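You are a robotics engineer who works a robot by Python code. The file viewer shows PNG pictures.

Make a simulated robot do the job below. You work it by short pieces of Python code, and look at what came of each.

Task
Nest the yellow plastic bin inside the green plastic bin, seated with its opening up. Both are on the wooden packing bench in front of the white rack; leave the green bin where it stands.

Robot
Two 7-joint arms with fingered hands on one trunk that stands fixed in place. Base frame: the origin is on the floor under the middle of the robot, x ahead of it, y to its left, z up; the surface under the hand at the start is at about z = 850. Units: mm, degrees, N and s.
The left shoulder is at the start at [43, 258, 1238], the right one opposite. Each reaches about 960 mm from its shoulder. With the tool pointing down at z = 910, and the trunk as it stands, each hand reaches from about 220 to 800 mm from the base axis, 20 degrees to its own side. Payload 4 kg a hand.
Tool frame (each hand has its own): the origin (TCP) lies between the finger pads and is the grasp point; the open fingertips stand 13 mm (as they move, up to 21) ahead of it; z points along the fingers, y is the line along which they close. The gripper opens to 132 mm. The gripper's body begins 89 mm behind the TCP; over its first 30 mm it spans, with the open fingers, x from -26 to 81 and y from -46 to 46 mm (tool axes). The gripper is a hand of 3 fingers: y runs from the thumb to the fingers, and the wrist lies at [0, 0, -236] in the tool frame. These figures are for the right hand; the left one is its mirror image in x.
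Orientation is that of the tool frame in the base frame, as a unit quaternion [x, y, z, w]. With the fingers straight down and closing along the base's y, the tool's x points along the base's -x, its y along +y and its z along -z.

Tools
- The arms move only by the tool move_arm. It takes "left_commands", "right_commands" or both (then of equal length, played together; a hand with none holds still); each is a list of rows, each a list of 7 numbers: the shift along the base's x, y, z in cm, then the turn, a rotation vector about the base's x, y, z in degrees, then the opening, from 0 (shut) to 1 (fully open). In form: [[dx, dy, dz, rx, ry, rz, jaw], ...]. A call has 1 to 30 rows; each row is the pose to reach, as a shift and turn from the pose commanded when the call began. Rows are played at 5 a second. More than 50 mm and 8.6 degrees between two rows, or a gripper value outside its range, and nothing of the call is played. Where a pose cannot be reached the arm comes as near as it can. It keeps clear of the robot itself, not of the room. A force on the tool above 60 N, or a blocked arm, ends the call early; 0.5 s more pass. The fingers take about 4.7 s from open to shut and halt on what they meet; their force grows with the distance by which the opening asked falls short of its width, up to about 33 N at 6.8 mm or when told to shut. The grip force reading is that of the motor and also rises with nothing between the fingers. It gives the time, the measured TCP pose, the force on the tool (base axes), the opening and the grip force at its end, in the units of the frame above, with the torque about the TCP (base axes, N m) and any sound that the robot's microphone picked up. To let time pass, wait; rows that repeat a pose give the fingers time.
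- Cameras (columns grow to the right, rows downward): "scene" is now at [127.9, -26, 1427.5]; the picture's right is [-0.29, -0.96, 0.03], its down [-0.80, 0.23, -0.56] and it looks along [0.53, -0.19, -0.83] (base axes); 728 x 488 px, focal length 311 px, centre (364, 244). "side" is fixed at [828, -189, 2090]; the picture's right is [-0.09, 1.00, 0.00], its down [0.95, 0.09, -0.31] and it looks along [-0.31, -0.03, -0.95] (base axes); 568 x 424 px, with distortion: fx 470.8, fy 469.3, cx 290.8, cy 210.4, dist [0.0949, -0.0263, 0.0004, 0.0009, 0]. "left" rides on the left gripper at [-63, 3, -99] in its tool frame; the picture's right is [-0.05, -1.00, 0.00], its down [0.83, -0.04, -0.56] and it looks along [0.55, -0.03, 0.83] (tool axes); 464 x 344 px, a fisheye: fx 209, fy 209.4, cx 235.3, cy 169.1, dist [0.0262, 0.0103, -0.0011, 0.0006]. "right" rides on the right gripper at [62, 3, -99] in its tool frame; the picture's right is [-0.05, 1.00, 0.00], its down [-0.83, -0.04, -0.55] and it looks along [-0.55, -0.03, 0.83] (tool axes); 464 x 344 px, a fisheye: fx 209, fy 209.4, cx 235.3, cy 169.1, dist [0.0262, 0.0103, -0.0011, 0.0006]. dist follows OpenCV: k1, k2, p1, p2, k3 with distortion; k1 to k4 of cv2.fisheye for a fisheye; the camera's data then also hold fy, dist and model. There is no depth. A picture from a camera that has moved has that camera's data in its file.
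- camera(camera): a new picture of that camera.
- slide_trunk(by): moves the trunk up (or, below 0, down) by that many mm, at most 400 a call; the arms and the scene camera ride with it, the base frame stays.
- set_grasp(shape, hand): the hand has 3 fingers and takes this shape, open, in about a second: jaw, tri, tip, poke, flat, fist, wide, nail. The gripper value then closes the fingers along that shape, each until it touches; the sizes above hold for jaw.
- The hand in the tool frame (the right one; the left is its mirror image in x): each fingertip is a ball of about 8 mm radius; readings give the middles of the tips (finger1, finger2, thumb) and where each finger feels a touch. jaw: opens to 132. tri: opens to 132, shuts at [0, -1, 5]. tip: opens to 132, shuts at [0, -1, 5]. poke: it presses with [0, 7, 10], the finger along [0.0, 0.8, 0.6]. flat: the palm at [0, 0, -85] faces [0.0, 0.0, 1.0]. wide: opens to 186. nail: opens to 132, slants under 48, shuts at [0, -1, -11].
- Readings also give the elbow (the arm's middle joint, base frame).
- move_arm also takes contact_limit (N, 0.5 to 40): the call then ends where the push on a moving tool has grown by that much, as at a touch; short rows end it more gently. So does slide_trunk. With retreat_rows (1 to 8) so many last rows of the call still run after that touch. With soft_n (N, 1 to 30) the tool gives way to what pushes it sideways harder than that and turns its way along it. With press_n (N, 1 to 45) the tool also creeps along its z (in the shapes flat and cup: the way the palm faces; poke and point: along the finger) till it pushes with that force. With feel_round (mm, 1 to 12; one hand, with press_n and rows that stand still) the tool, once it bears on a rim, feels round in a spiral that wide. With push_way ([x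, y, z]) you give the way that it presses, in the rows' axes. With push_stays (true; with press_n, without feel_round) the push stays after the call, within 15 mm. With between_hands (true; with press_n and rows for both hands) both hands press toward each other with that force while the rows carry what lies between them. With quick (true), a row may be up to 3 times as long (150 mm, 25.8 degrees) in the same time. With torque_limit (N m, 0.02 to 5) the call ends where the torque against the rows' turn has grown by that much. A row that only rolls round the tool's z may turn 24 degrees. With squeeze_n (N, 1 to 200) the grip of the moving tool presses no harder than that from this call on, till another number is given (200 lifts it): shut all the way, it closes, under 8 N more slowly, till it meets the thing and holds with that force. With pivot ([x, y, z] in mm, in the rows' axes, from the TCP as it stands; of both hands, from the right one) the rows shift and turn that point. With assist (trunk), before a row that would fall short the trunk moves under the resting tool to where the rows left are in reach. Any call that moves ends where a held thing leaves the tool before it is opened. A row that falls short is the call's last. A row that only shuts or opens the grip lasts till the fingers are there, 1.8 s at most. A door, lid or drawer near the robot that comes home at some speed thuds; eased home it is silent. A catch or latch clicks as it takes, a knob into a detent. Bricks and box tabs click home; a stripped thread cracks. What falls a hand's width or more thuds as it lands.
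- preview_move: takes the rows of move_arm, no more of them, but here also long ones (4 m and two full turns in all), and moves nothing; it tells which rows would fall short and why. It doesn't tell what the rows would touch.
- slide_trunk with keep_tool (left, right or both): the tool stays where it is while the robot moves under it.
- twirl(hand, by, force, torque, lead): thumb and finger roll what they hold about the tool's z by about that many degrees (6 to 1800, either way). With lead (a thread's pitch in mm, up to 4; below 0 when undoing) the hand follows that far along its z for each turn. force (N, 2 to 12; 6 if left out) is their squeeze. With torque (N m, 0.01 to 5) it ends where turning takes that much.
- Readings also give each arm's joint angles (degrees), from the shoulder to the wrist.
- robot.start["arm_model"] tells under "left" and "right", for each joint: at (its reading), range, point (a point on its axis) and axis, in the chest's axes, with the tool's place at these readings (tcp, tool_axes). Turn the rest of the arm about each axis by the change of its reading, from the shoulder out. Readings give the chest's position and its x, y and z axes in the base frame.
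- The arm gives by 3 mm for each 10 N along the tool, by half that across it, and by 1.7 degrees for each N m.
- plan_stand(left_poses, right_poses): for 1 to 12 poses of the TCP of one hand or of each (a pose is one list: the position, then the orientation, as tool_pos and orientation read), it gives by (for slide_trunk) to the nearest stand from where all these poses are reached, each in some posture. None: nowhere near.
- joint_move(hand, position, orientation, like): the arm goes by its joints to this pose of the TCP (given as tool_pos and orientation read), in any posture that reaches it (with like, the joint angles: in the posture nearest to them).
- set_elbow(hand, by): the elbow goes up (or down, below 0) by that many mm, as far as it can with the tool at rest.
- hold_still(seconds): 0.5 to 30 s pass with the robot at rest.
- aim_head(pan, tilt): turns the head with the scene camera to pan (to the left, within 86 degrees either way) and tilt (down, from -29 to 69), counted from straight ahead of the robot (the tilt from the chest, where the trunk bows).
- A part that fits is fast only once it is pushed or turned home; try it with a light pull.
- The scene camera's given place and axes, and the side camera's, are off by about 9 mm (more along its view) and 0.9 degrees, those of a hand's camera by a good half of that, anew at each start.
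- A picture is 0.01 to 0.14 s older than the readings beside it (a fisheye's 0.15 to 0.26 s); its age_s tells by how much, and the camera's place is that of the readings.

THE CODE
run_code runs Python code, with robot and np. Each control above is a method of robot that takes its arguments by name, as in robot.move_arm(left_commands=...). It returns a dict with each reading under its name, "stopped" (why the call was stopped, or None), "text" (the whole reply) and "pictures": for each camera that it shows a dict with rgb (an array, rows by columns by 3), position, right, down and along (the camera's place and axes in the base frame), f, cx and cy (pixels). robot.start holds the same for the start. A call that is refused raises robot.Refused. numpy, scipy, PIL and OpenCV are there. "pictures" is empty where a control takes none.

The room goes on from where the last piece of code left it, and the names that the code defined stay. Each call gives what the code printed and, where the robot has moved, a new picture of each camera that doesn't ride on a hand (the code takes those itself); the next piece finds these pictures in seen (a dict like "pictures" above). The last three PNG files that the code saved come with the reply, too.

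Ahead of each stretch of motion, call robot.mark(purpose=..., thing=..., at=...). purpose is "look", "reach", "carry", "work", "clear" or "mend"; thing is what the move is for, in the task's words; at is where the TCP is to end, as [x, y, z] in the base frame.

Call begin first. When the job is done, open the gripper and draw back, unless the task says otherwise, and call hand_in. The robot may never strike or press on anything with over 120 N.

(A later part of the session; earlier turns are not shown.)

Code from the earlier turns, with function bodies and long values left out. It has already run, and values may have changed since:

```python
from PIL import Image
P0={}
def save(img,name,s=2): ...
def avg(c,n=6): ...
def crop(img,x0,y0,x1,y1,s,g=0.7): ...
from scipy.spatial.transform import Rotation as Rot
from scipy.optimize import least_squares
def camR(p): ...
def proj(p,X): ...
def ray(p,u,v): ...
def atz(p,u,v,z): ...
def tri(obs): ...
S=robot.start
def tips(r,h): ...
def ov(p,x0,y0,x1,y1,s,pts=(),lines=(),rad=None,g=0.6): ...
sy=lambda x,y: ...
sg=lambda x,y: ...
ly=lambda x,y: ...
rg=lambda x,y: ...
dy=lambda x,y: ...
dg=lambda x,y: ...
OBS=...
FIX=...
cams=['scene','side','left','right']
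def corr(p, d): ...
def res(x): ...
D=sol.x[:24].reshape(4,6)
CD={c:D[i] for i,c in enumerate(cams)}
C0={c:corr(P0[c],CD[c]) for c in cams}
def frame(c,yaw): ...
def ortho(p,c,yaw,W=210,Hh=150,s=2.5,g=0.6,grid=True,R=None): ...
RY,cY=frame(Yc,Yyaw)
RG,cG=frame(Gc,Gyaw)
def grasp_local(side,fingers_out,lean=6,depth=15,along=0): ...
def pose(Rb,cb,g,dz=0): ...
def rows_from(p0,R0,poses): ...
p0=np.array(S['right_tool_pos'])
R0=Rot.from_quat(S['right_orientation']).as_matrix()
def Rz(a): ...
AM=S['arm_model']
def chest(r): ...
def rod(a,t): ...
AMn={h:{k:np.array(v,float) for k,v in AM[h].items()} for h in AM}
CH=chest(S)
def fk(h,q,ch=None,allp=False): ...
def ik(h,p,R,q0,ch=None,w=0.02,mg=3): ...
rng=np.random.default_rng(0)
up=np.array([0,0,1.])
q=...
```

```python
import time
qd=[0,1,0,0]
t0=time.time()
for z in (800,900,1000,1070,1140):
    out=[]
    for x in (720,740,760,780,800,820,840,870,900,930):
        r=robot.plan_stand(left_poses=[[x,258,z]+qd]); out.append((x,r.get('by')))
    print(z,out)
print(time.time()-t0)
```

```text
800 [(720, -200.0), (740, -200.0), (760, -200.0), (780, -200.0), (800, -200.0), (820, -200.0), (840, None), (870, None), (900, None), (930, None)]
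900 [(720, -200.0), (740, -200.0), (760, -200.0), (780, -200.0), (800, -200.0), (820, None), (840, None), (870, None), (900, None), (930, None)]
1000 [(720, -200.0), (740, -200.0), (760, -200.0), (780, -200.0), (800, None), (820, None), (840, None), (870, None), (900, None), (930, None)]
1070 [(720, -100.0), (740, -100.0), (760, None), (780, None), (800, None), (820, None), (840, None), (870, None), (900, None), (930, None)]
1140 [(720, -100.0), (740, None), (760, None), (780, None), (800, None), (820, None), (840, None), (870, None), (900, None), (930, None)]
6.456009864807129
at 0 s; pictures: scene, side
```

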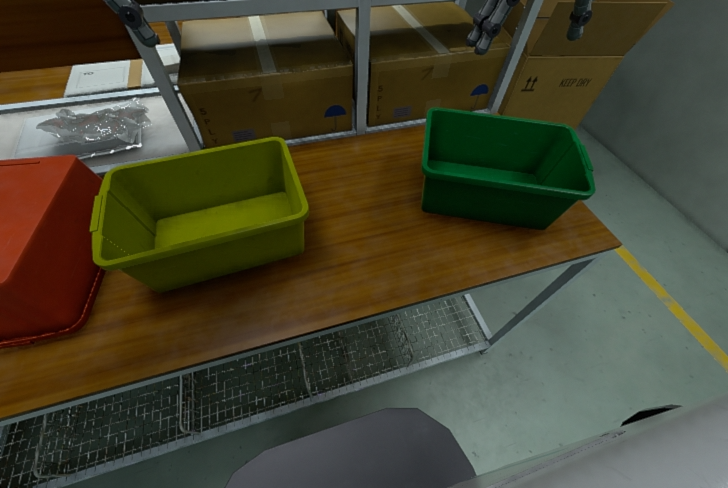

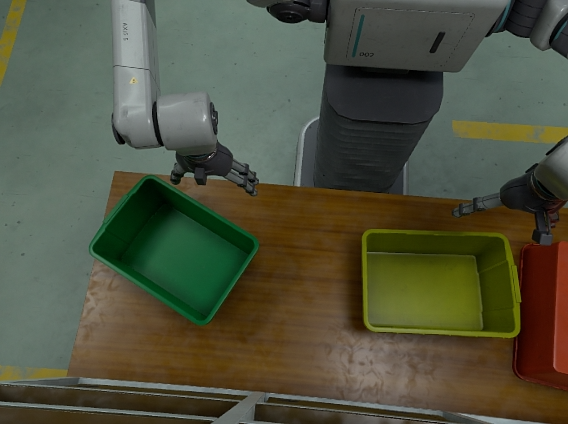

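```python
def toolframe(r,h): return np.array(r[h+'_tool_pos']),Rot.from_quat(r[h+'_orientation']).as_matrix()
def on_tool_plane(p,r,h,u,v,x):
    tp,tR=toolframe(r,h); o=tR.T@(p['position']-tp); d=tR.T@ray(p,u,v); return (o+d*(x-o[0])/d[0]).round(1)
for (u,v,x) in [(50+178/4,100+157/4,-22),(50+97/4,100+310/4,-23),(50+1277/4,100+281/4,-10),(50+1316/4,100+437/4,-11)]:
    print(on_tool_plane(C0['left'],S,'left',u,v,x))
for (u,v,x) in [(50+1308/4,100+(708-480)/4,22),(50+1382/4,100+(888-480)/4,23),(50+216/4,100+(828-480)/4,10)]:
    print(on_tool_plane(C0['right'],S,'right',u,v,x))
print(on_tool_plane(C0['scene'],S,'left',60+560/8,138/8,10), on_tool_plane(C0['scene'],S,'right',455+318/8,(727-480)/8,22),on_tool_plane(C0['scene'],S,'right',455+1045/8,(628-480)/8,10))
g=grasp_local('flat',False,6)
a=cY+RY@g[0]; Ra=RY@g[1]
q0=np.array(S['right_joint angles'])
for seed in ([92,18,-80,61,-93,92,130],[75,15,-50,61,-120,105,130],[110,15,-110,61,-70,85,130]):
    q1,e=ik('right',a-Ra[:,2]*100,Ra,np.array(seed,float)); print(q1.round(),e)
    for t in np.linspace(0,1,9):
        p,R,pts=fk('right',q0+(q1-q0)*t,allp=True); print('  ',p.round(),R[:,2].round(2),pts[3].round(),pts[5].round())
print('table far edge',atz(C0['side'],80,378,850),atz(C0['side'],450,412,850))
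```

```text
[-22.   67.9 -19.8]
[-23.   56.1 -51.1]
[-10.  -70.7 -17.4]
[-11.  -57.4 -47.8]
[ 22.   65.7 -21.8]
[ 23.   54.6 -52.2]
[ 10.  -69.4 -20.2]
[ 10.  -70.3 -17.4] [ 22.   71.  -17.8] [ 10.  -71.  -17.4]
[ 95.  19. -78.  63. -91.  96. 130.] 0.00041286738941832205
   [ 507. -364. 1248.] [ 0.  0. -1.] [ 151. -484. 1469.] [ 506. -365. 1484.]
   [ 484. -488. 1245.] [ 0.11  0.12 -0.99] [  90. -545. 1417.] [ 458. -515. 1479.]
   [ 464. -557. 1190.] [ 0.16  0.26 -0.95] [  60. -584. 1339.] [ 425. -618. 1415.]
   [ 472. -560. 1112.] [ 0.17  0.41 -0.9 ] [  69. -598. 1254.] [ 432. -657. 1324.]
   [ 510. -499. 1044.] [ 0.11  0.53 -0.84] [ 116. -588. 1184.] [ 484. -625. 1242.]
   [ 560. -393. 1010.] [ 0.01  0.58 -0.81] [ 189. -553. 1144.] [ 558. -531. 1202.]
   [ 599. -267. 1012.] [-0.09  0.53 -0.85] [ 269. -497. 1143.] [ 620. -391. 1212.]
   [ 617. -145. 1038.] [-0.12  0.36 -0.93] [ 336. -425. 1179.] [ 645. -229. 1257.]
   [ 620.  -46. 1076.] [-0.01  0.1  -0.99] [ 374. -343. 1242.] [ 621.  -70. 1311.]
[  80.   13.  -49.   64. -117.  111.  126.] 0.000609526921934271
   [ 507. -364. 1248.] [ 0.  0. -1.] [ 151. -484. 1469.] [ 506. -365. 1484.]
   [ 483. -486. 1244.] [ 0.09  0.08 -0.99] [  95. -546. 1413.] [ 462. -505. 1479.]
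   [ 461. -560. 1191.] [ 0.13  0.19 -0.97] [  67. -585. 1333.] [ 430. -604. 1421.]
   [ 464. -573. 1111.] [ 0.13  0.31 -0.94] [  74. -598. 1244.] [ 434. -646. 1334.]
   [ 496. -527. 1037.] [ 0.07  0.41 -0.91] [ 116. -584. 1166.] [ 478. -625. 1252.]
   [ 545. -432.  994.] [-0.01  0.46 -0.89] [ 184. -544. 1115.] [ 547. -542. 1203.]
   [ 592. -307.  990.] [-0.09  0.43 -0.9 ] [ 261. -482. 1098.] [ 612. -409. 1202.]
   [ 619. -173. 1022.] [-0.1   0.3  -0.95] [ 329. -403. 1119.] [ 644. -245. 1246.]
   [ 620.  -46. 1076.] [-0.01  0.1  -0.99] [ 373. -312. 1168.] [ 621.  -70. 1311.]
[ 111.   19. -106.   63.  -67.   83.  127.] 0.0007999013118346065
   [ 507. -364. 1248.] [ 0.  0. -1.] [ 151. -484. 1469.] [ 506. -365. 1484.]
   [ 483. -490. 1243.] [ 0.12  0.16 -0.98] [  84. -546. 1417.] [ 454. -528. 1475.]
   [ 466. -553. 1183.] [ 0.2   0.34 -0.92] [  53. -585. 1336.] [ 419. -634. 1400.]
   [ 483. -539. 1104.] [ 0.21  0.52 -0.83] [  68. -598. 1251.] [ 434. -663. 1299.]
   [ 528. -458. 1043.] [ 0.14  0.66 -0.74] [ 124. -586. 1186.] [ 496. -613. 1219.]
   [ 575. -336. 1021.] [ 0.    0.7  -0.72] [ 204. -550. 1160.] [ 574. -501. 1190.]
   [ 602. -207. 1028.] [-0.12  0.62 -0.78] [ 284. -494. 1179.] [ 630. -353. 1212.]
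   [ 610. -104. 1048.] [-0.14  0.41 -0.9 ] [ 343. -423. 1236.] [ 643. -201. 1261.]
   [ 620.  -46. 1076.] [-0.01  0.1  -0.99] [ 365. -343. 1316.] [ 621.  -70. 1311.]
table far edge [ 896.21363472 -696.78567249  850.        ] [891.51690379 193.5514224  850.        ]
at 0 s; pictures: none, as the robot has not moved
```

```python
handpts=np.array([[12,74,5],[-12,74,5],[0,-75,4],[81,0,-99],[0,0,0]])
for pe in ([615,-70,1150],[610,-80,1170],[610,-80,1190],[605,-100,1200],[600,-120,1220]):
  for seed in ([105,18,-80,61,-93,100,130],[115,15,-100,61,-75,90,130]):
    q1,e=ik('right',np.array(pe,float),Ra,np.array(seed,float))
    mz=1e9;md=0;mt=1e9
    for t in np.linspace(0,1,41):
        p,R=fk('right',q0+(q1-q0)*t); mz=min(mz,(p+handpts@R.T)[:,2].min()-8); mt=min(mt,p[2])
        d=np.array(pe)-p0; s=np.clip((p-p0)@d/(d@d),0,1); md=max(md,np.linalg.norm(p-p0-s*d))
    print(pe,q1.round(),round(e,1),'lowest finger',round(mz),'sink',round(pe[2]-mt),'off line',round(md))
```

```text
[615, -70, 1150] [102.  21. -77.  62. -87. 102. 129.] 0.0 lowest finger 1005 sink 92 off line 225
[615, -70, 1150] [113.  22. -98.  62. -70.  93. 127.] 0.0 lowest finger 1007 sink 84 off line 216
[610, -80, 1170] [103.  23. -77.  63. -86. 104. 129.] 0.0 lowest finger 1019 sink 97 off line 220
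[610, -80, 1170] [115.  23. -98.  63. -70.  94. 127.] 0.0 lowest finger 1020 sink 91 off line 212
[610, -80, 1190] [105.  22. -76.  61. -86. 106. 128.] 0.0 lowest finger 1028 sink 108 off line 220
[610, -80, 1190] [116.  23. -97.  61. -69.  96. 126.] 0.0 lowest finger 1029 sink 102 off line 211
[605, -100, 1200] [105.  24. -76.  63. -85. 107. 128.] 0.0 lowest finger 1039 sink 107 off line 216
[605, -100, 1200] [117.  25. -97.  63. -69.  97. 126.] 0.0 lowest finger 1039 sink 102 off line 209
[600, -120, 1220] [107.  26. -75.  63. -84. 109. 127.] 0.0 lowest finger 1054 sink 113 off line 214
[600, -120, 1220] [119.  28. -96.  64. -68. 100. 124.] 0.0 lowest finger 1052 sink 109 off line 207
at 0 s; pictures: none, as the robot has not moved
```

```python
def evalpath(q1):
    pe,_=fk('right',q1); mz=1e9;md=0;mt=1e9;L=0;pp=None
    for t in np.linspace(0,1,21):
        p,R=fk('right',q0+(q1-q0)*t); mz=min(mz,(p+handpts@R.T)[:,2].min()-8); mt=min(mt,p[2])
        d=pe-p0; s=np.clip((p-p0)@d/(d@d),0,1); md=max(md,np.linalg.norm(p-p0-s*d))
        if pp is not None: L+=np.linalg.norm(p-pp)
        pp=p
    return round(mz),round(min(pe[2],p0[2])-mt),round(md),round(L)
for pe in ([618,-55,1110],[612,-70,1150],[600,-90,1150],[560,-100,1150],[560,-100,1200],[620,-150,1150],[540,-60,1130]):
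  for lean in (0,6):
   Rl=RY@grasp_local('flat',False,lean)[1]
   for seed in ([105,18,-80,61,-93,100,130],[125,15,-120,61,-55,80,125],[135,10,-140,61,-35,75,115]):
    q1,e=ik('right',np.array(pe,float),Rl,np.array(seed,float))
    print(pe,lean,q1.round(),round(e,1),evalpath(q1))
```

```text
[618, -55, 1110] 0 [101.  17. -81.  60. -91. 102. 130.] 0.0 (973, 88, 240, 885)
[618, -55, 1110] 0 [ 123.   14. -122.   62.  -55.   83.  125.] 0.0 (976, 71, 215, 840)
[618, -55, 1110] 0 [ 132.    8. -141.   65.  -36.   75.  118.] 0.0 (978, 64, 199, 847)
[618, -55, 1110] 6 [ 99.  20. -79.  62. -88.  99. 129.] 0.0 (980, 79, 233, 869)
[618, -55, 1110] 6 [ 122.   18. -120.   64.  -53.   80.  124.] 0.0 (985, 62, 210, 822)
[618, -55, 1110] 6 [ 132.   12. -140.   67.  -34.   72.  116.] 0.0 (987, 53, 195, 824)
[612, -70, 1150] 0 [104.  19. -80.  61. -89. 105. 129.] 0.0 (1000, 100, 230, 858)
[612, -70, 1150] 0 [ 126.   16. -121.   63.  -54.   86.  124.] 0.0 (1001, 86, 207, 817)
[612, -70, 1150] 0 [ 136.   10. -141.   65.  -35.   78.  117.] 0.0 (1000, 81, 193, 824)
[612, -70, 1150] 6 [102.  22. -77.  63. -87. 102. 129.] 0.0 (1007, 91, 223, 841)
[612, -70, 1150] 6 [ 125.   20. -119.   65.  -52.   83.  123.] 0.0 (1009, 76, 202, 799)
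[612, -70, 1150] 6 [ 135.   14. -139.   68.  -34.   75.  116.] 0.0 (1008, 71, 189, 801)
[600, -90, 1150] 0 [104.  23. -80.  66. -89. 105. 130.] 0.0 (1010, 90, 222, 814)
[600, -90, 1150] 0 [ 128.   20. -122.   68.  -55.   85.  124.] 0.0 (1012, 76, 200, 779)
[600, -90, 1150] 0 [ 138.   13. -141.   70.  -36.   77.  117.] 0.0 (1010, 70, 187, 793)
[600, -90, 1150] 6 [101.  26. -77.  68. -86. 102. 130.] 0.0 (1017, 82, 216, 799)
[600, -90, 1150] 6 [ 126.   24. -120.   70.  -53.   83.  123.] 0.0 (1019, 68, 197, 762)
[600, -90, 1150] 6 [ 138.   17. -140.   72.  -35.   74.  116.] 0.0 (1018, 62, 184, 770)
[560, -100, 1150] 0 [103.  29. -79.  77. -87. 106. 136.] 0.0 (1030, 73, 203, 745)
[560, -100, 1150] 0 [ 131.   25. -121.   79.  -56.   84.  129.] 0.0 (1035, 53, 185, 714)
[560, -100, 1150] 0 [ 143.   18. -142.   81.  -38.   74.  121.] 0.0 (1037, 44, 170, 743)
[560, -100, 1150] 6 [101.  31. -76.  78. -84. 103. 135.] 0.0 (1035, 65, 198, 731)
[560, -100, 1150] 6 [ 130.   29. -120.   80.  -54.   81.  128.] 0.0 (1041, 46, 182, 700)
[560, -100, 1150] 6 [ 142.   22. -140.   83.  -37.   72.  119.] 0.0 (1043, 37, 168, 721)
[560, -100, 1200] 0 [107.  27. -77.  73. -85. 110. 135.] 0.0 (1053, 97, 201, 749)
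[560, -100, 1200] 0 [ 134.   24. -120.   75.  -54.   89.  127.] 0.0 (1055, 81, 184, 719)
[560, -100, 1200] 0 [ 146.   17. -140.   77.  -36.   80.  119.] 0.0 (1054, 76, 170, 737)
[560, -100, 1200] 6 [105.  29. -75.  74. -83. 107. 135.] 0.0 (1060, 88, 195, 734)
[560, -100, 1200] 6 [ 132.   28. -118.   77.  -52.   86.  127.] 0.0 (1062, 74, 181, 704)
[560, -100, 1200] 6 [ 145.   21. -139.   79.  -35.   77.  118.] 0.0 (1061, 69, 168, 717)
[620, -150, 1150] 0 [104.  28. -80.  65. -90. 106. 123.] 0.0 (1012, 90, 232, 786)
[620, -150, 1150] 0 [ 128.   25. -123.   66.  -57.   87.  118.] 0.0 (1002, 87, 213, 765)
[620, -150, 1150] 0 [ 138.   18. -144.   69.  -38.   78.  111.] 0.0 (996, 86, 200, 786)
[620, -150, 1150] 6 [101.  31. -77.  65. -87. 103. 123.] 0.0 (1019, 81, 227, 771)
[620, -150, 1150] 6 [ 126.   29. -121.   67.  -54.   85.  117.] 0.0 (1009, 78, 210, 748)
[620, -150, 1150] 6 [ 137.   22. -142.   70.  -36.   76.  110.] 0.0 (1003, 78, 197, 763)
[540, -60, 1130] 0 [102.  25. -79.  80. -87. 104. 142.] 0.0 (1019, 64, 200, 766)
[540, -60, 1130] 0 [ 130.   22. -121.   82.  -56.   81.  134.] 0.0 (1034, 33, 178, 728)
[540, -60, 1130] 0 [ 143.   14. -140.   84.  -37.   71.  125.] 0.0 (1041, 19, 162, 763)
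[540, -60, 1130] 6 [ 99.  28. -77.  82. -85. 100. 141.] 0.0 (1024, 57, 194, 753)
[540, -60, 1130] 6 [ 129.   26. -119.   84.  -54.   78.  133.] 0.0 (1039, 27, 175, 715)
[540, -60, 1130] 6 [ 142.   19. -139.   86.  -36.   68.  124.] 0.0 (1046, 13, 160, 742)
at 0 s; pictures: none, as the robot has not moved
```

```python
pe=np.array([552.,-80,1145])
q1,e=ik('right',pe,Ra,np.array([128,24,-120,80,-55,81,130.])); print(q1.round(),e,evalpath(q1))
robot.mark(purpose='reach',thing='yellow plastic bin',at=[float(v) for v in a.round()])
r=robot.joint_move(hand='right',position=[float(v) for v in pe],orientation=[float(v) for v in Rot.from_matrix(Ra).as_quat()],like=[float(v) for v in q1])
print(r['text']); last=r
```

```text
[ 129.   28. -119.   81.  -54.   80.  130.] 0.0005286571210207344 (1042, 40, 179, 708)
time: 6.4
left_tool_pos: [537.6, 158.5, 1272.0]
left_orientation: [-0.001, 1.0, 0.001, -0.002]
left_wrist_force: [-0.5, -0.6, 0.5]
left_moment: [-0.01, 0.03, -0.01]
left_opening: 131.9
left_grasp_force: 0.0
left_shape: jaw
left_fingertips: [[-12.2, 74.4, 5.4], [11.9, 73.9, 5.8], [0.0, -75.1, 4.6]]
left_joint angles: [115.5, 33.8, -79.0, 75.0, -78.6, 115.2, -44.7]
left_elbow: [323.5, 423.2, 1345.3]
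right_tool_pos: [553.5, -80.6, 1145.8]
right_orientation: [-0.033, 0.998, 0.053, -0.002]
right_wrist_force: [0.6, 0.9, 0.3]
right_moment: [0.01, 0.02, -0.03]
right_opening: 131.7
right_grasp_force: 0.0
right_shape: jaw
right_fingertips: [[12.7, 73.7, 4.2], [-12.4, 73.7, 5.1], [-1.1, -75.6, 3.6]]
right_joint angles: [129.3, 28.4, -118.6, 82.3, -54.9, 80.0, 130.5]
right_elbow: [308.3, -394.3, 1399.1]
trunk travel left (down, up): [-268.0, 194.0]
chest position: [6.9, 0.6, 1242.6]
chest axes: [[0.9949, 0.0, -0.1008], [0.0, 1.0, -0.0002], [0.1008, 0.0002, 0.9949]]
head pan, tilt: [-17.2, 50.3]
at 6 s; pictures: scene, side
```

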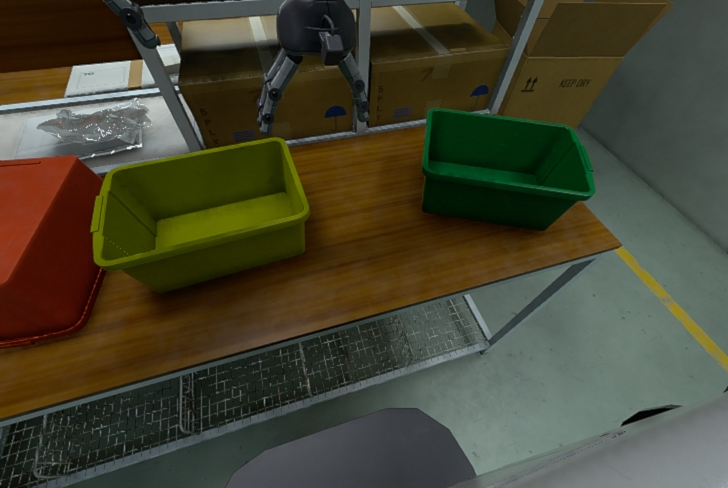

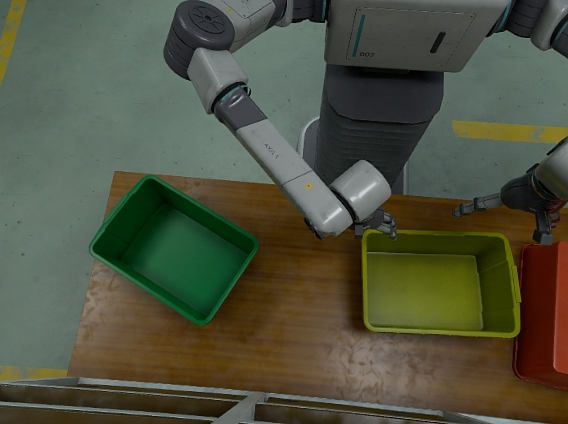

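```python
def rr(a_,b_,r_,z=0,n=8):
    pts=[]
    for (sx,sy_,a0) in [(1,1,0),(-1,1,90),(-1,-1,180),(1,-1,270)]:
        for t in np.radians(np.linspace(a0,a0+90,n)): pts.append([sx*(a_-r_)+r_*np.cos(t),sy_*(b_-r_)+r_*np.sin(t),z])
    pts.append(pts[0]); pts=np.array(pts); out=[]
    for u,v in zip(pts[:-1],pts[1:]):
        k=max(1,int(np.linalg.norm(v-u)/8)); out+=[u+(v-u)*i/k for i in range(k)]
    return np.array(out+[pts[0]])
def binlines(Rb,cb): return [rr(161,110.5,16)@Rb.T+cb, rr(171,120,26)@Rb.T+cb, rr(171,120,26,-14)@Rb.T+cb]
P1={c:avg(c,4) for c in ('right','scene')}; C1={c:corr(P1[c],CD[c]) for c in P1}; S1=last
Image.fromarray(np.vstack([ov(C1['right'],200,40,464,240,5,lines=binlines(RY,cY)),ov(C1['right'],200,40,464,240,5)])).save('a.png')
Image.fromarray(ov(C1['scene'],230,60,390,270,6,tips(last,'right'),binlines(RY,cY),rad=8)).save('b.png')
b=cG+RG@g[0]
poses=[(a-Ra[:,2]*50,Ra,.4),(a,Ra,.4),(a+160*up,Ra,.4)]
for t in (.2,.4,.6,.8,1): poses.append((a+(b-a)*t+165*up,Rz(149.7*t)@Ra,.4))
poses+=[(b+90*up,RG@g[1],.4),(b+22*up,RG@g[1],.4)]
print(robot.preview_move(right_commands=rows_from(pe,Ra,poses))['text'])
```

```text
every row is in reach
right fingertips at the last pose, as now bent (base frame): [[637.0, -414.0, 1001.0], [615.0, -404.0, 1001.0], [693.0, -277.0, 986.0]]
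at 6 s; pictures: scene, side, a.png, b.png
```

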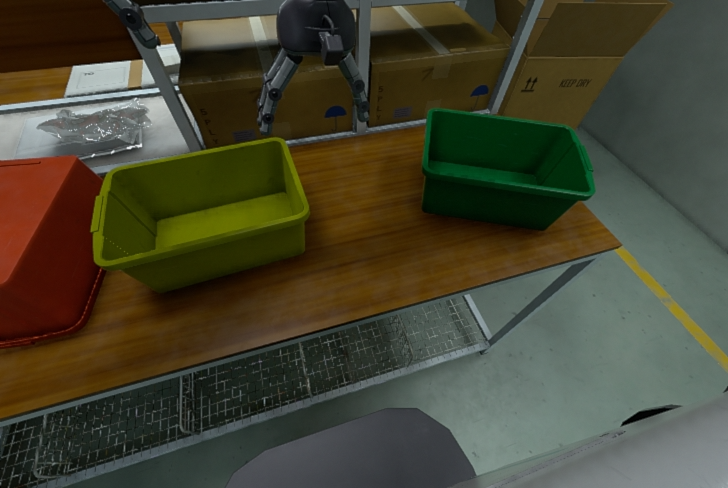

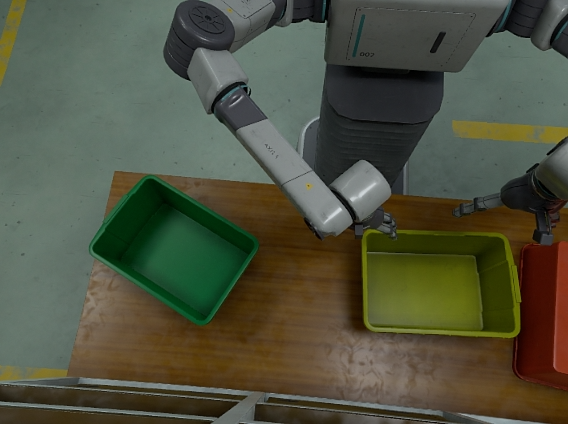

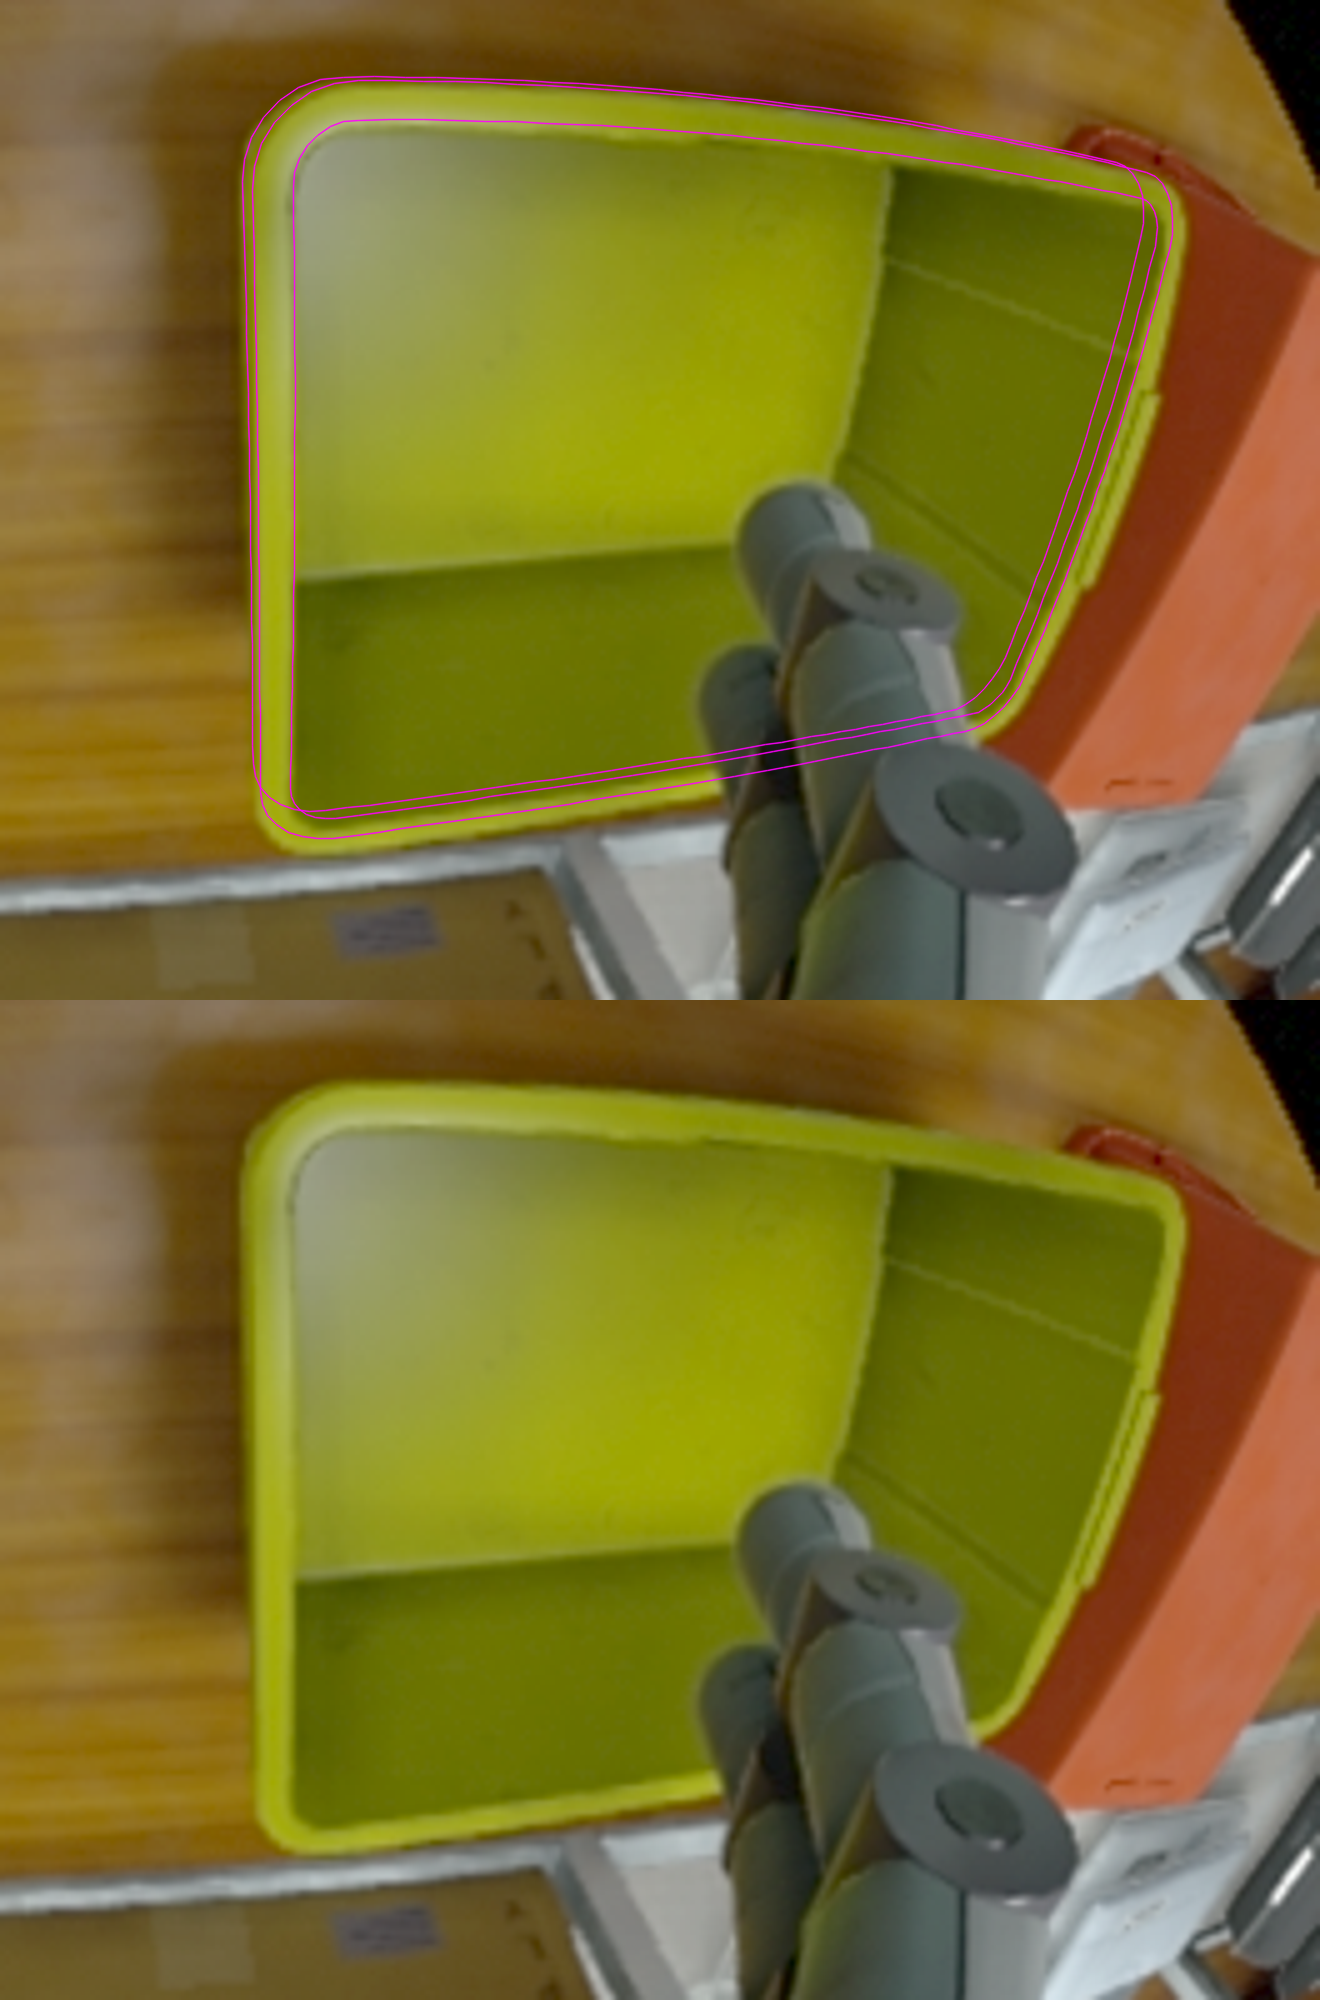

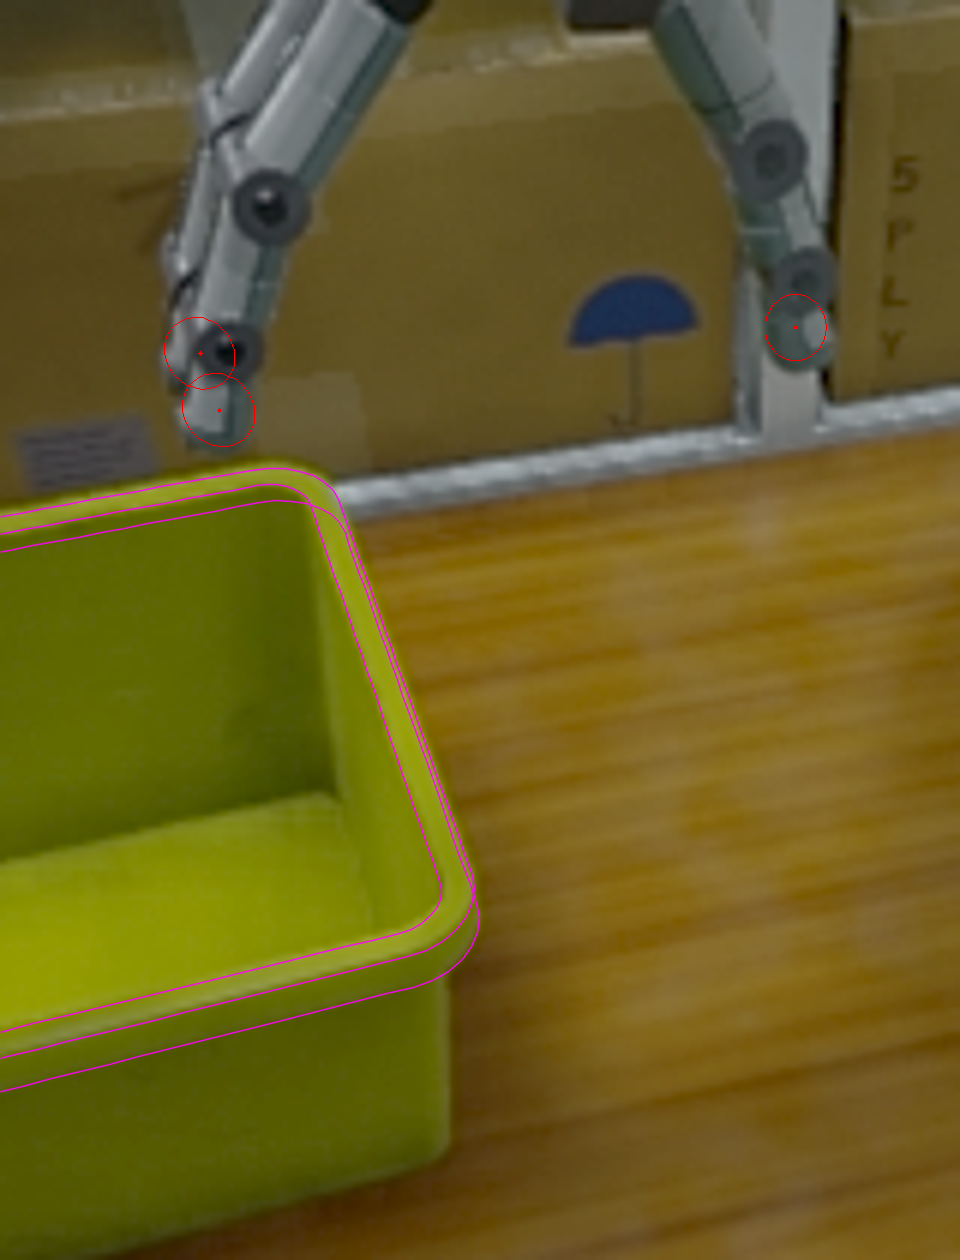

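```python
cur=[pe.copy(),Ra.copy()]
def show(r):
    print({k:r[k] for k in r if k.startswith('right_') or k in('stopped','time','chest position')})
    ex=[l for l in r['text'].split('\n') if not l.startswith(('left_','right_','time','chest','head','trunk'))]
    if ex: print(ex)
def play(poses,**kw):
    global last
    r=robot.move_arm(right_commands=rows_from(cur[0],cur[1],poses),**kw); last=r
    if r['stopped']: cur[:]=toolframe(r,'right')
    else: cur[:]=[np.array(poses[-1][0],float),poses[-1][1]]
    show(r); return r
def ease(t): return t*t*(3-2*t)
def bez(P,t):
    P=[np.array(p,float) for p in P]
    while len(P)>1: P=[p+(q-p)*t for p,q in zip(P[:-1],P[1:])]
    return P[0]
pre=a-Ra[:,2]*52
N=13
poses=[(bez([pe,pre-Ra[:,2]*60,pre],ease(i/N)),Ra,1-0.66*i/N) for i in range(1,N+1)]
r=play(poses)
P2={c:avg(c,4) for c in ('right','scene','left')}; C2={c:corr(P2[c],CD[c]) for c in P2}; S2=last
Image.fromarray(ov(C2['right'],130,0,464,260,5)).save('a.png')
Image.fromarray(ov(C2['scene'],240,90,370,270,8,tips(last,'right'),binlines(RY,cY),rad=8)).save('b.png')
```

```text
{'stopped': None, 'time': 9.5, 'right_tool_pos': [619.2, -41.9, 1026.8], 'right_orientation': [-0.033, 0.998, 0.053, -0.003], 'right_wrist_force': [-0.3, 0.8, 0.2], 'right_moment': [0.02, -0.02, -0.01], 'right_opening': 44.3, 'right_grasp_force': 0.1, 'right_shape': 'jaw', 'right_fingertips': [[12.5, 30.0, 5.9], [-12.4, 30.6, 4.9], [-0.2, -28.1, 3.6]], 'right_joint angles': [115.0, 17.2, -120.9, 66.2, -57.3, 72.4, 125.5], 'right_elbow': [359.3, -332.9, 1335.7], 'chest position': [7.4, 0.9, 1242.6]}
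["right joints allow a turn about the tool's z of: [50.0, -300.0]"]
at 9 s; pictures: scene, side, a.png, b.png
```

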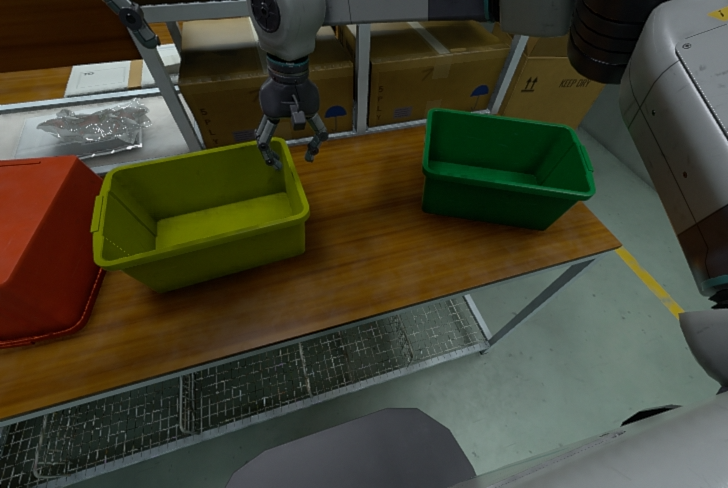

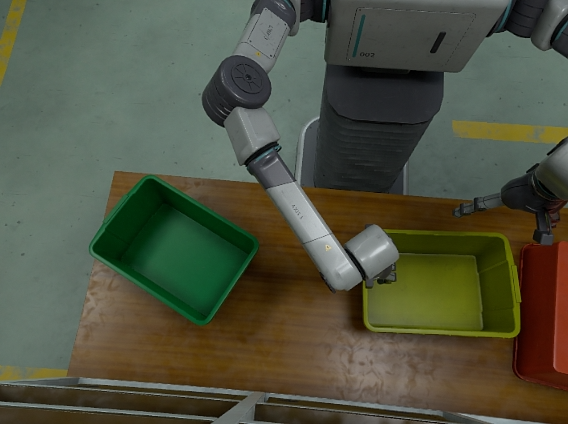

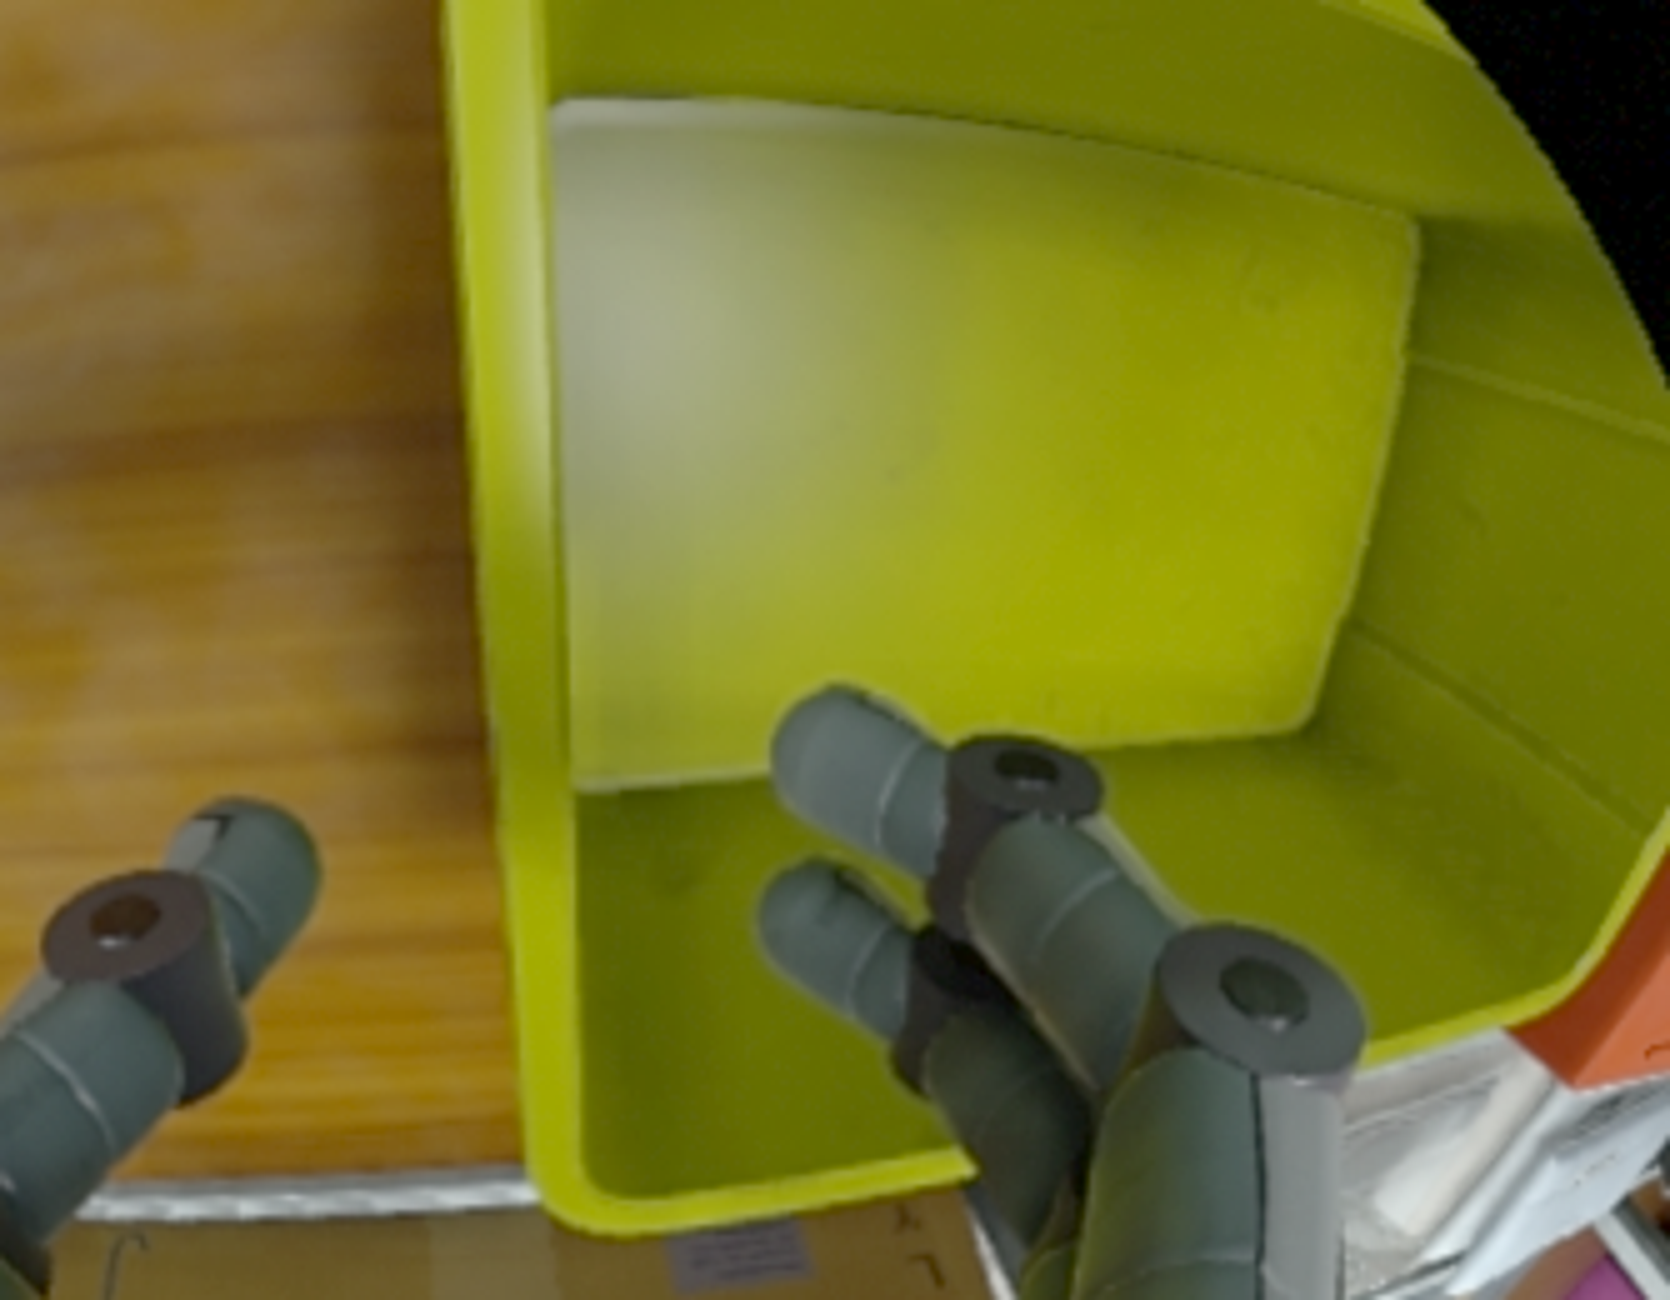

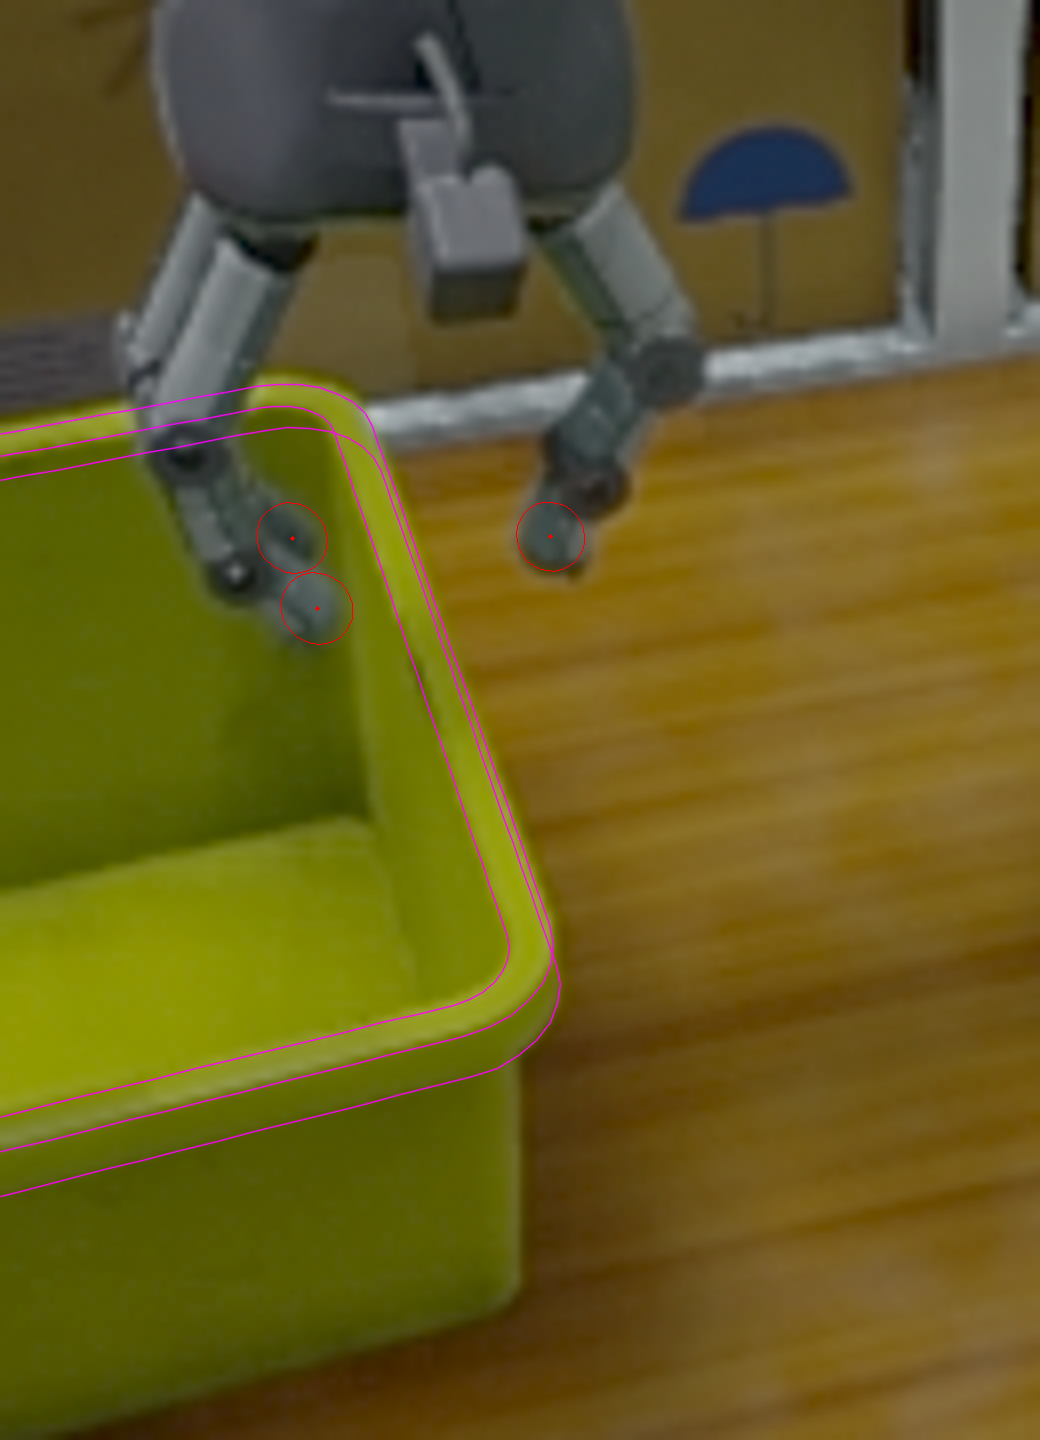

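```python
PV=dict(P0); PV.update({'right1':P1['right'],'right2':P2['right'],'scene1':P1['scene'],'scene2':P2['scene']})
r1=lambda x,y:('right1',(200+x/5,40+(y-1000)/5))
r2=lambda x,y:('right2',(130+x/5,y/5))
O2={k:list(v) for k,v in OBS.items()}
O2['Y tab near']+=[r1(1160,1396)]; O2['Y tab far']+=[r1(1091,1586)]
O2['Y groove top near']+=[r1(1137,1360)]; O2['Y groove top far']+=[r1(1046,1612)]
O2['Y groove bot far']+=[r1(842,1455),r2(1347,620)]
O2['Y floor far left']+=[r2(1307,725)]; O2['Y floor near left']+=[r2(1415,225)]
O2['Y rimin near right']+=[r1(312,1148)]; O2['Y rimin near left']+=[r1(1160,1212)]
O2['Y rimin far right']+=[r1(303,1823),r2(595,1190)]; O2['Y rimin far left']+=[r1(990,1708),r2(1558,978)]
O2['Y groove bot near']=[r1(886,1260),r2(1408,357),ly(320,380),dy(803,350)]
T1,T2=tips(S1,'right'),tips(S2,'right')
F2=FIX+[('scene1',T1[0],(230+213/6,60+416/6)),('scene1',T1[2],(230+799/6,60+335/6)),('scene2',T2[0],(240+305/8,90+610/8)),('scene2',T2[2],(240+554/8,90+535/8)),
 ('right2',T2[0],(130+843/5,757/5)),('right2',T2[1],(130+818/5,918/5)),('right2',T2[2],(130+246/5,872/5))]
names=list(O2); base=lambda c:c.rstrip('0123456789')
X0=np.array([tri([(corr(PV[c],CD[base(c)]),uv) for c,uv in O2[n]])[0] for n in names])
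def res(x):
    D=x[:24].reshape(4,6); X=x[25:].reshape(-1,3); H=x[24]
    C={c:corr(PV[c],D[cams.index(base(c))]) for c in PV}; r=[]
    for n,Xn in zip(names,X):
        for c,uv in O2[n]: r+=list((proj(C[c],Xn)[0]-uv)/(0.9 if 'rimin' in n or 'floor' in n else 0.6))
        if 'rimin' in n or 'groove top' in n: r.append((Xn[2]-H)/1.)
    for c,Xn,uv in F2: r+=list((proj(C[c],Xn)[0]-uv)/(1.5 if base(c) in('left','right') else 0.9))
    for i,c in enumerate(cams):
        k=1 if i<2 else .55
        r+=list(D[i,:3]/(0.6*k))+list(D[i,3:]/(np.array([5,5,9])*k))
    return np.array(r)
sol=least_squares(res,np.r_[D.ravel(),991,X0.ravel()],loss='soft_l1')
D=sol.x[:24].reshape(4,6); print(D.round(2),sol.x[24],np.sqrt(np.mean(sol.fun**2)))
XP=dict(zip(names,sol.x[25:].reshape(-1,3)))
CD={c:D[i] for i,c in enumerate(cams)}
def binpose(t1,t2,f1,f2):
    c=(XP[t1]+XP[t2]+XP[f1]+XP[f2])/4; d=XP[t1]+XP[t2]-XP[f1]-XP[f2]; return c,np.degrees(np.arctan2(d[1],d[0]))
Yc,Yyaw=binpose('Y rimin near left','Y rimin far left','Y rimin near right','Y rimin far right')
Gc,Gyaw=binpose('G rimin near right','G rimin far right','G rimin near left','G rimin far left')
print(Yc,Yyaw,Gc,Gyaw)
RY,cY=frame(Yc,Yyaw); RG,cG=frame(Gc,Gyaw)
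for n in names:
    if n[0]=='Y': print(n,(RY.T@(XP[n]-cY)).round(1))
Rl=np.c_[[-1,0,0],[0,1,0],[0,0,-1]].astype(float); pl=np.array([3,0,-68.])
a=cY+RY@pl; Rw=RY@Rl; b=cG+RG@pl; turn=(Gyaw-Yyaw)%360
poses=[(a+[0,-60,100],Rz(-30)@Rw,.9),(a+70*up,Rw,.9),(a,Rw,.9),(a+40*up,Rw,.9)]
for t in (.2,.4,.6,.8,1): poses.append((a+(b-a)*t+min(170,40+400*t)*up,Rz(turn*t)@Rw,.9))
poses+=[(b+90*up,RG@Rl,.9),(b+18*up,RG@Rl,.9)]
print(a,b,turn)
print(robot.preview_move(right_commands=rows_from(*cur,poses),left_commands=[[-4,17,0,0,0,0,1]]*len(poses))['text'])
print(robot.preview_move(right_commands=rows_from(*cur,poses))['text'])
```

```text
[[ 1.06  0.18 -0.34 -8.98  3.23 13.74]
 [ 0.11 -0.1   0.05 -0.57  0.96  2.4 ]
 [ 0.18 -0.39 -0.11  0.71  0.56  2.62]
 [-0.52 -0.25 -0.1  -1.04 -6.84  2.27]] 990.8085373911638 0.9167681679953152
[610.49199137 128.15519896 990.68914651] 93.50009312898858 [ 584.879735   -490.40028036  990.7429501 ] -116.83529123237773
Y tab near [180.4  41.3   4.3]
Y tab far [179.6 -42.3   5.2]
Y groove top near [164.1  53.7   0.7]
Y groove top far [162.7 -55.1   0. ]
Y groove bot far [ 148.6  -50.  -137.9]
Y floor far left [ 145.2  -95.  -138.5]
Y floor near left [ 146.4   95.  -142.8]
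Y floor far right [-145.   -93.6 -141. ]
Y rimin near right [-156.   106.2    0.3]
Y rimin near left [158.1 106.9   0.2]
Y rimin far right [-157.9 -106.2   -0. ]
Y rimin far left [ 155.8 -106.9   -0.5]
Y groove bot near [ 150.3   48.6 -139.6]
[610.30884088 131.14960306 922.68914651] [ 583.52545327 -493.07720416  922.7429501 ] 149.66461563863368
right hand would fall short: row 8, 9, 10, 11 (row 8: joint 3, 7 at its end (1 is at the shoulder); short by 30.0 mm and 79.0 degrees; another posture of the arm reaches the last pose; with assist the robot looks for a place from which the rows are in reach)
left fingertips at the last pose, as now bent (base frame): [[509.0, 404.0, 1268.0], [485.0, 404.0, 1268.0], [497.0, 255.0, 1269.0]]
right fingertips at the last pose, as now bent (base frame): [[616.0, -496.0, 936.0], [605.0, -517.0, 936.0], [558.0, -480.0, 938.0]]
right hand would fall short: row 8, 9, 10, 11 (row 8: joint 3, 7 at its end (1 is at the shoulder); short by 30.0 mm and 79.0 degrees; another posture of the arm reaches the last pose; with assist the robot looks for a place from which the rows are in reach)
right fingertips at the last pose, as now bent (base frame): [[616.0, -496.0, 936.0], [605.0, -517.0, 936.0], [558.0, -480.0, 938.0]]
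at 9 s; pictures: scene, side
```

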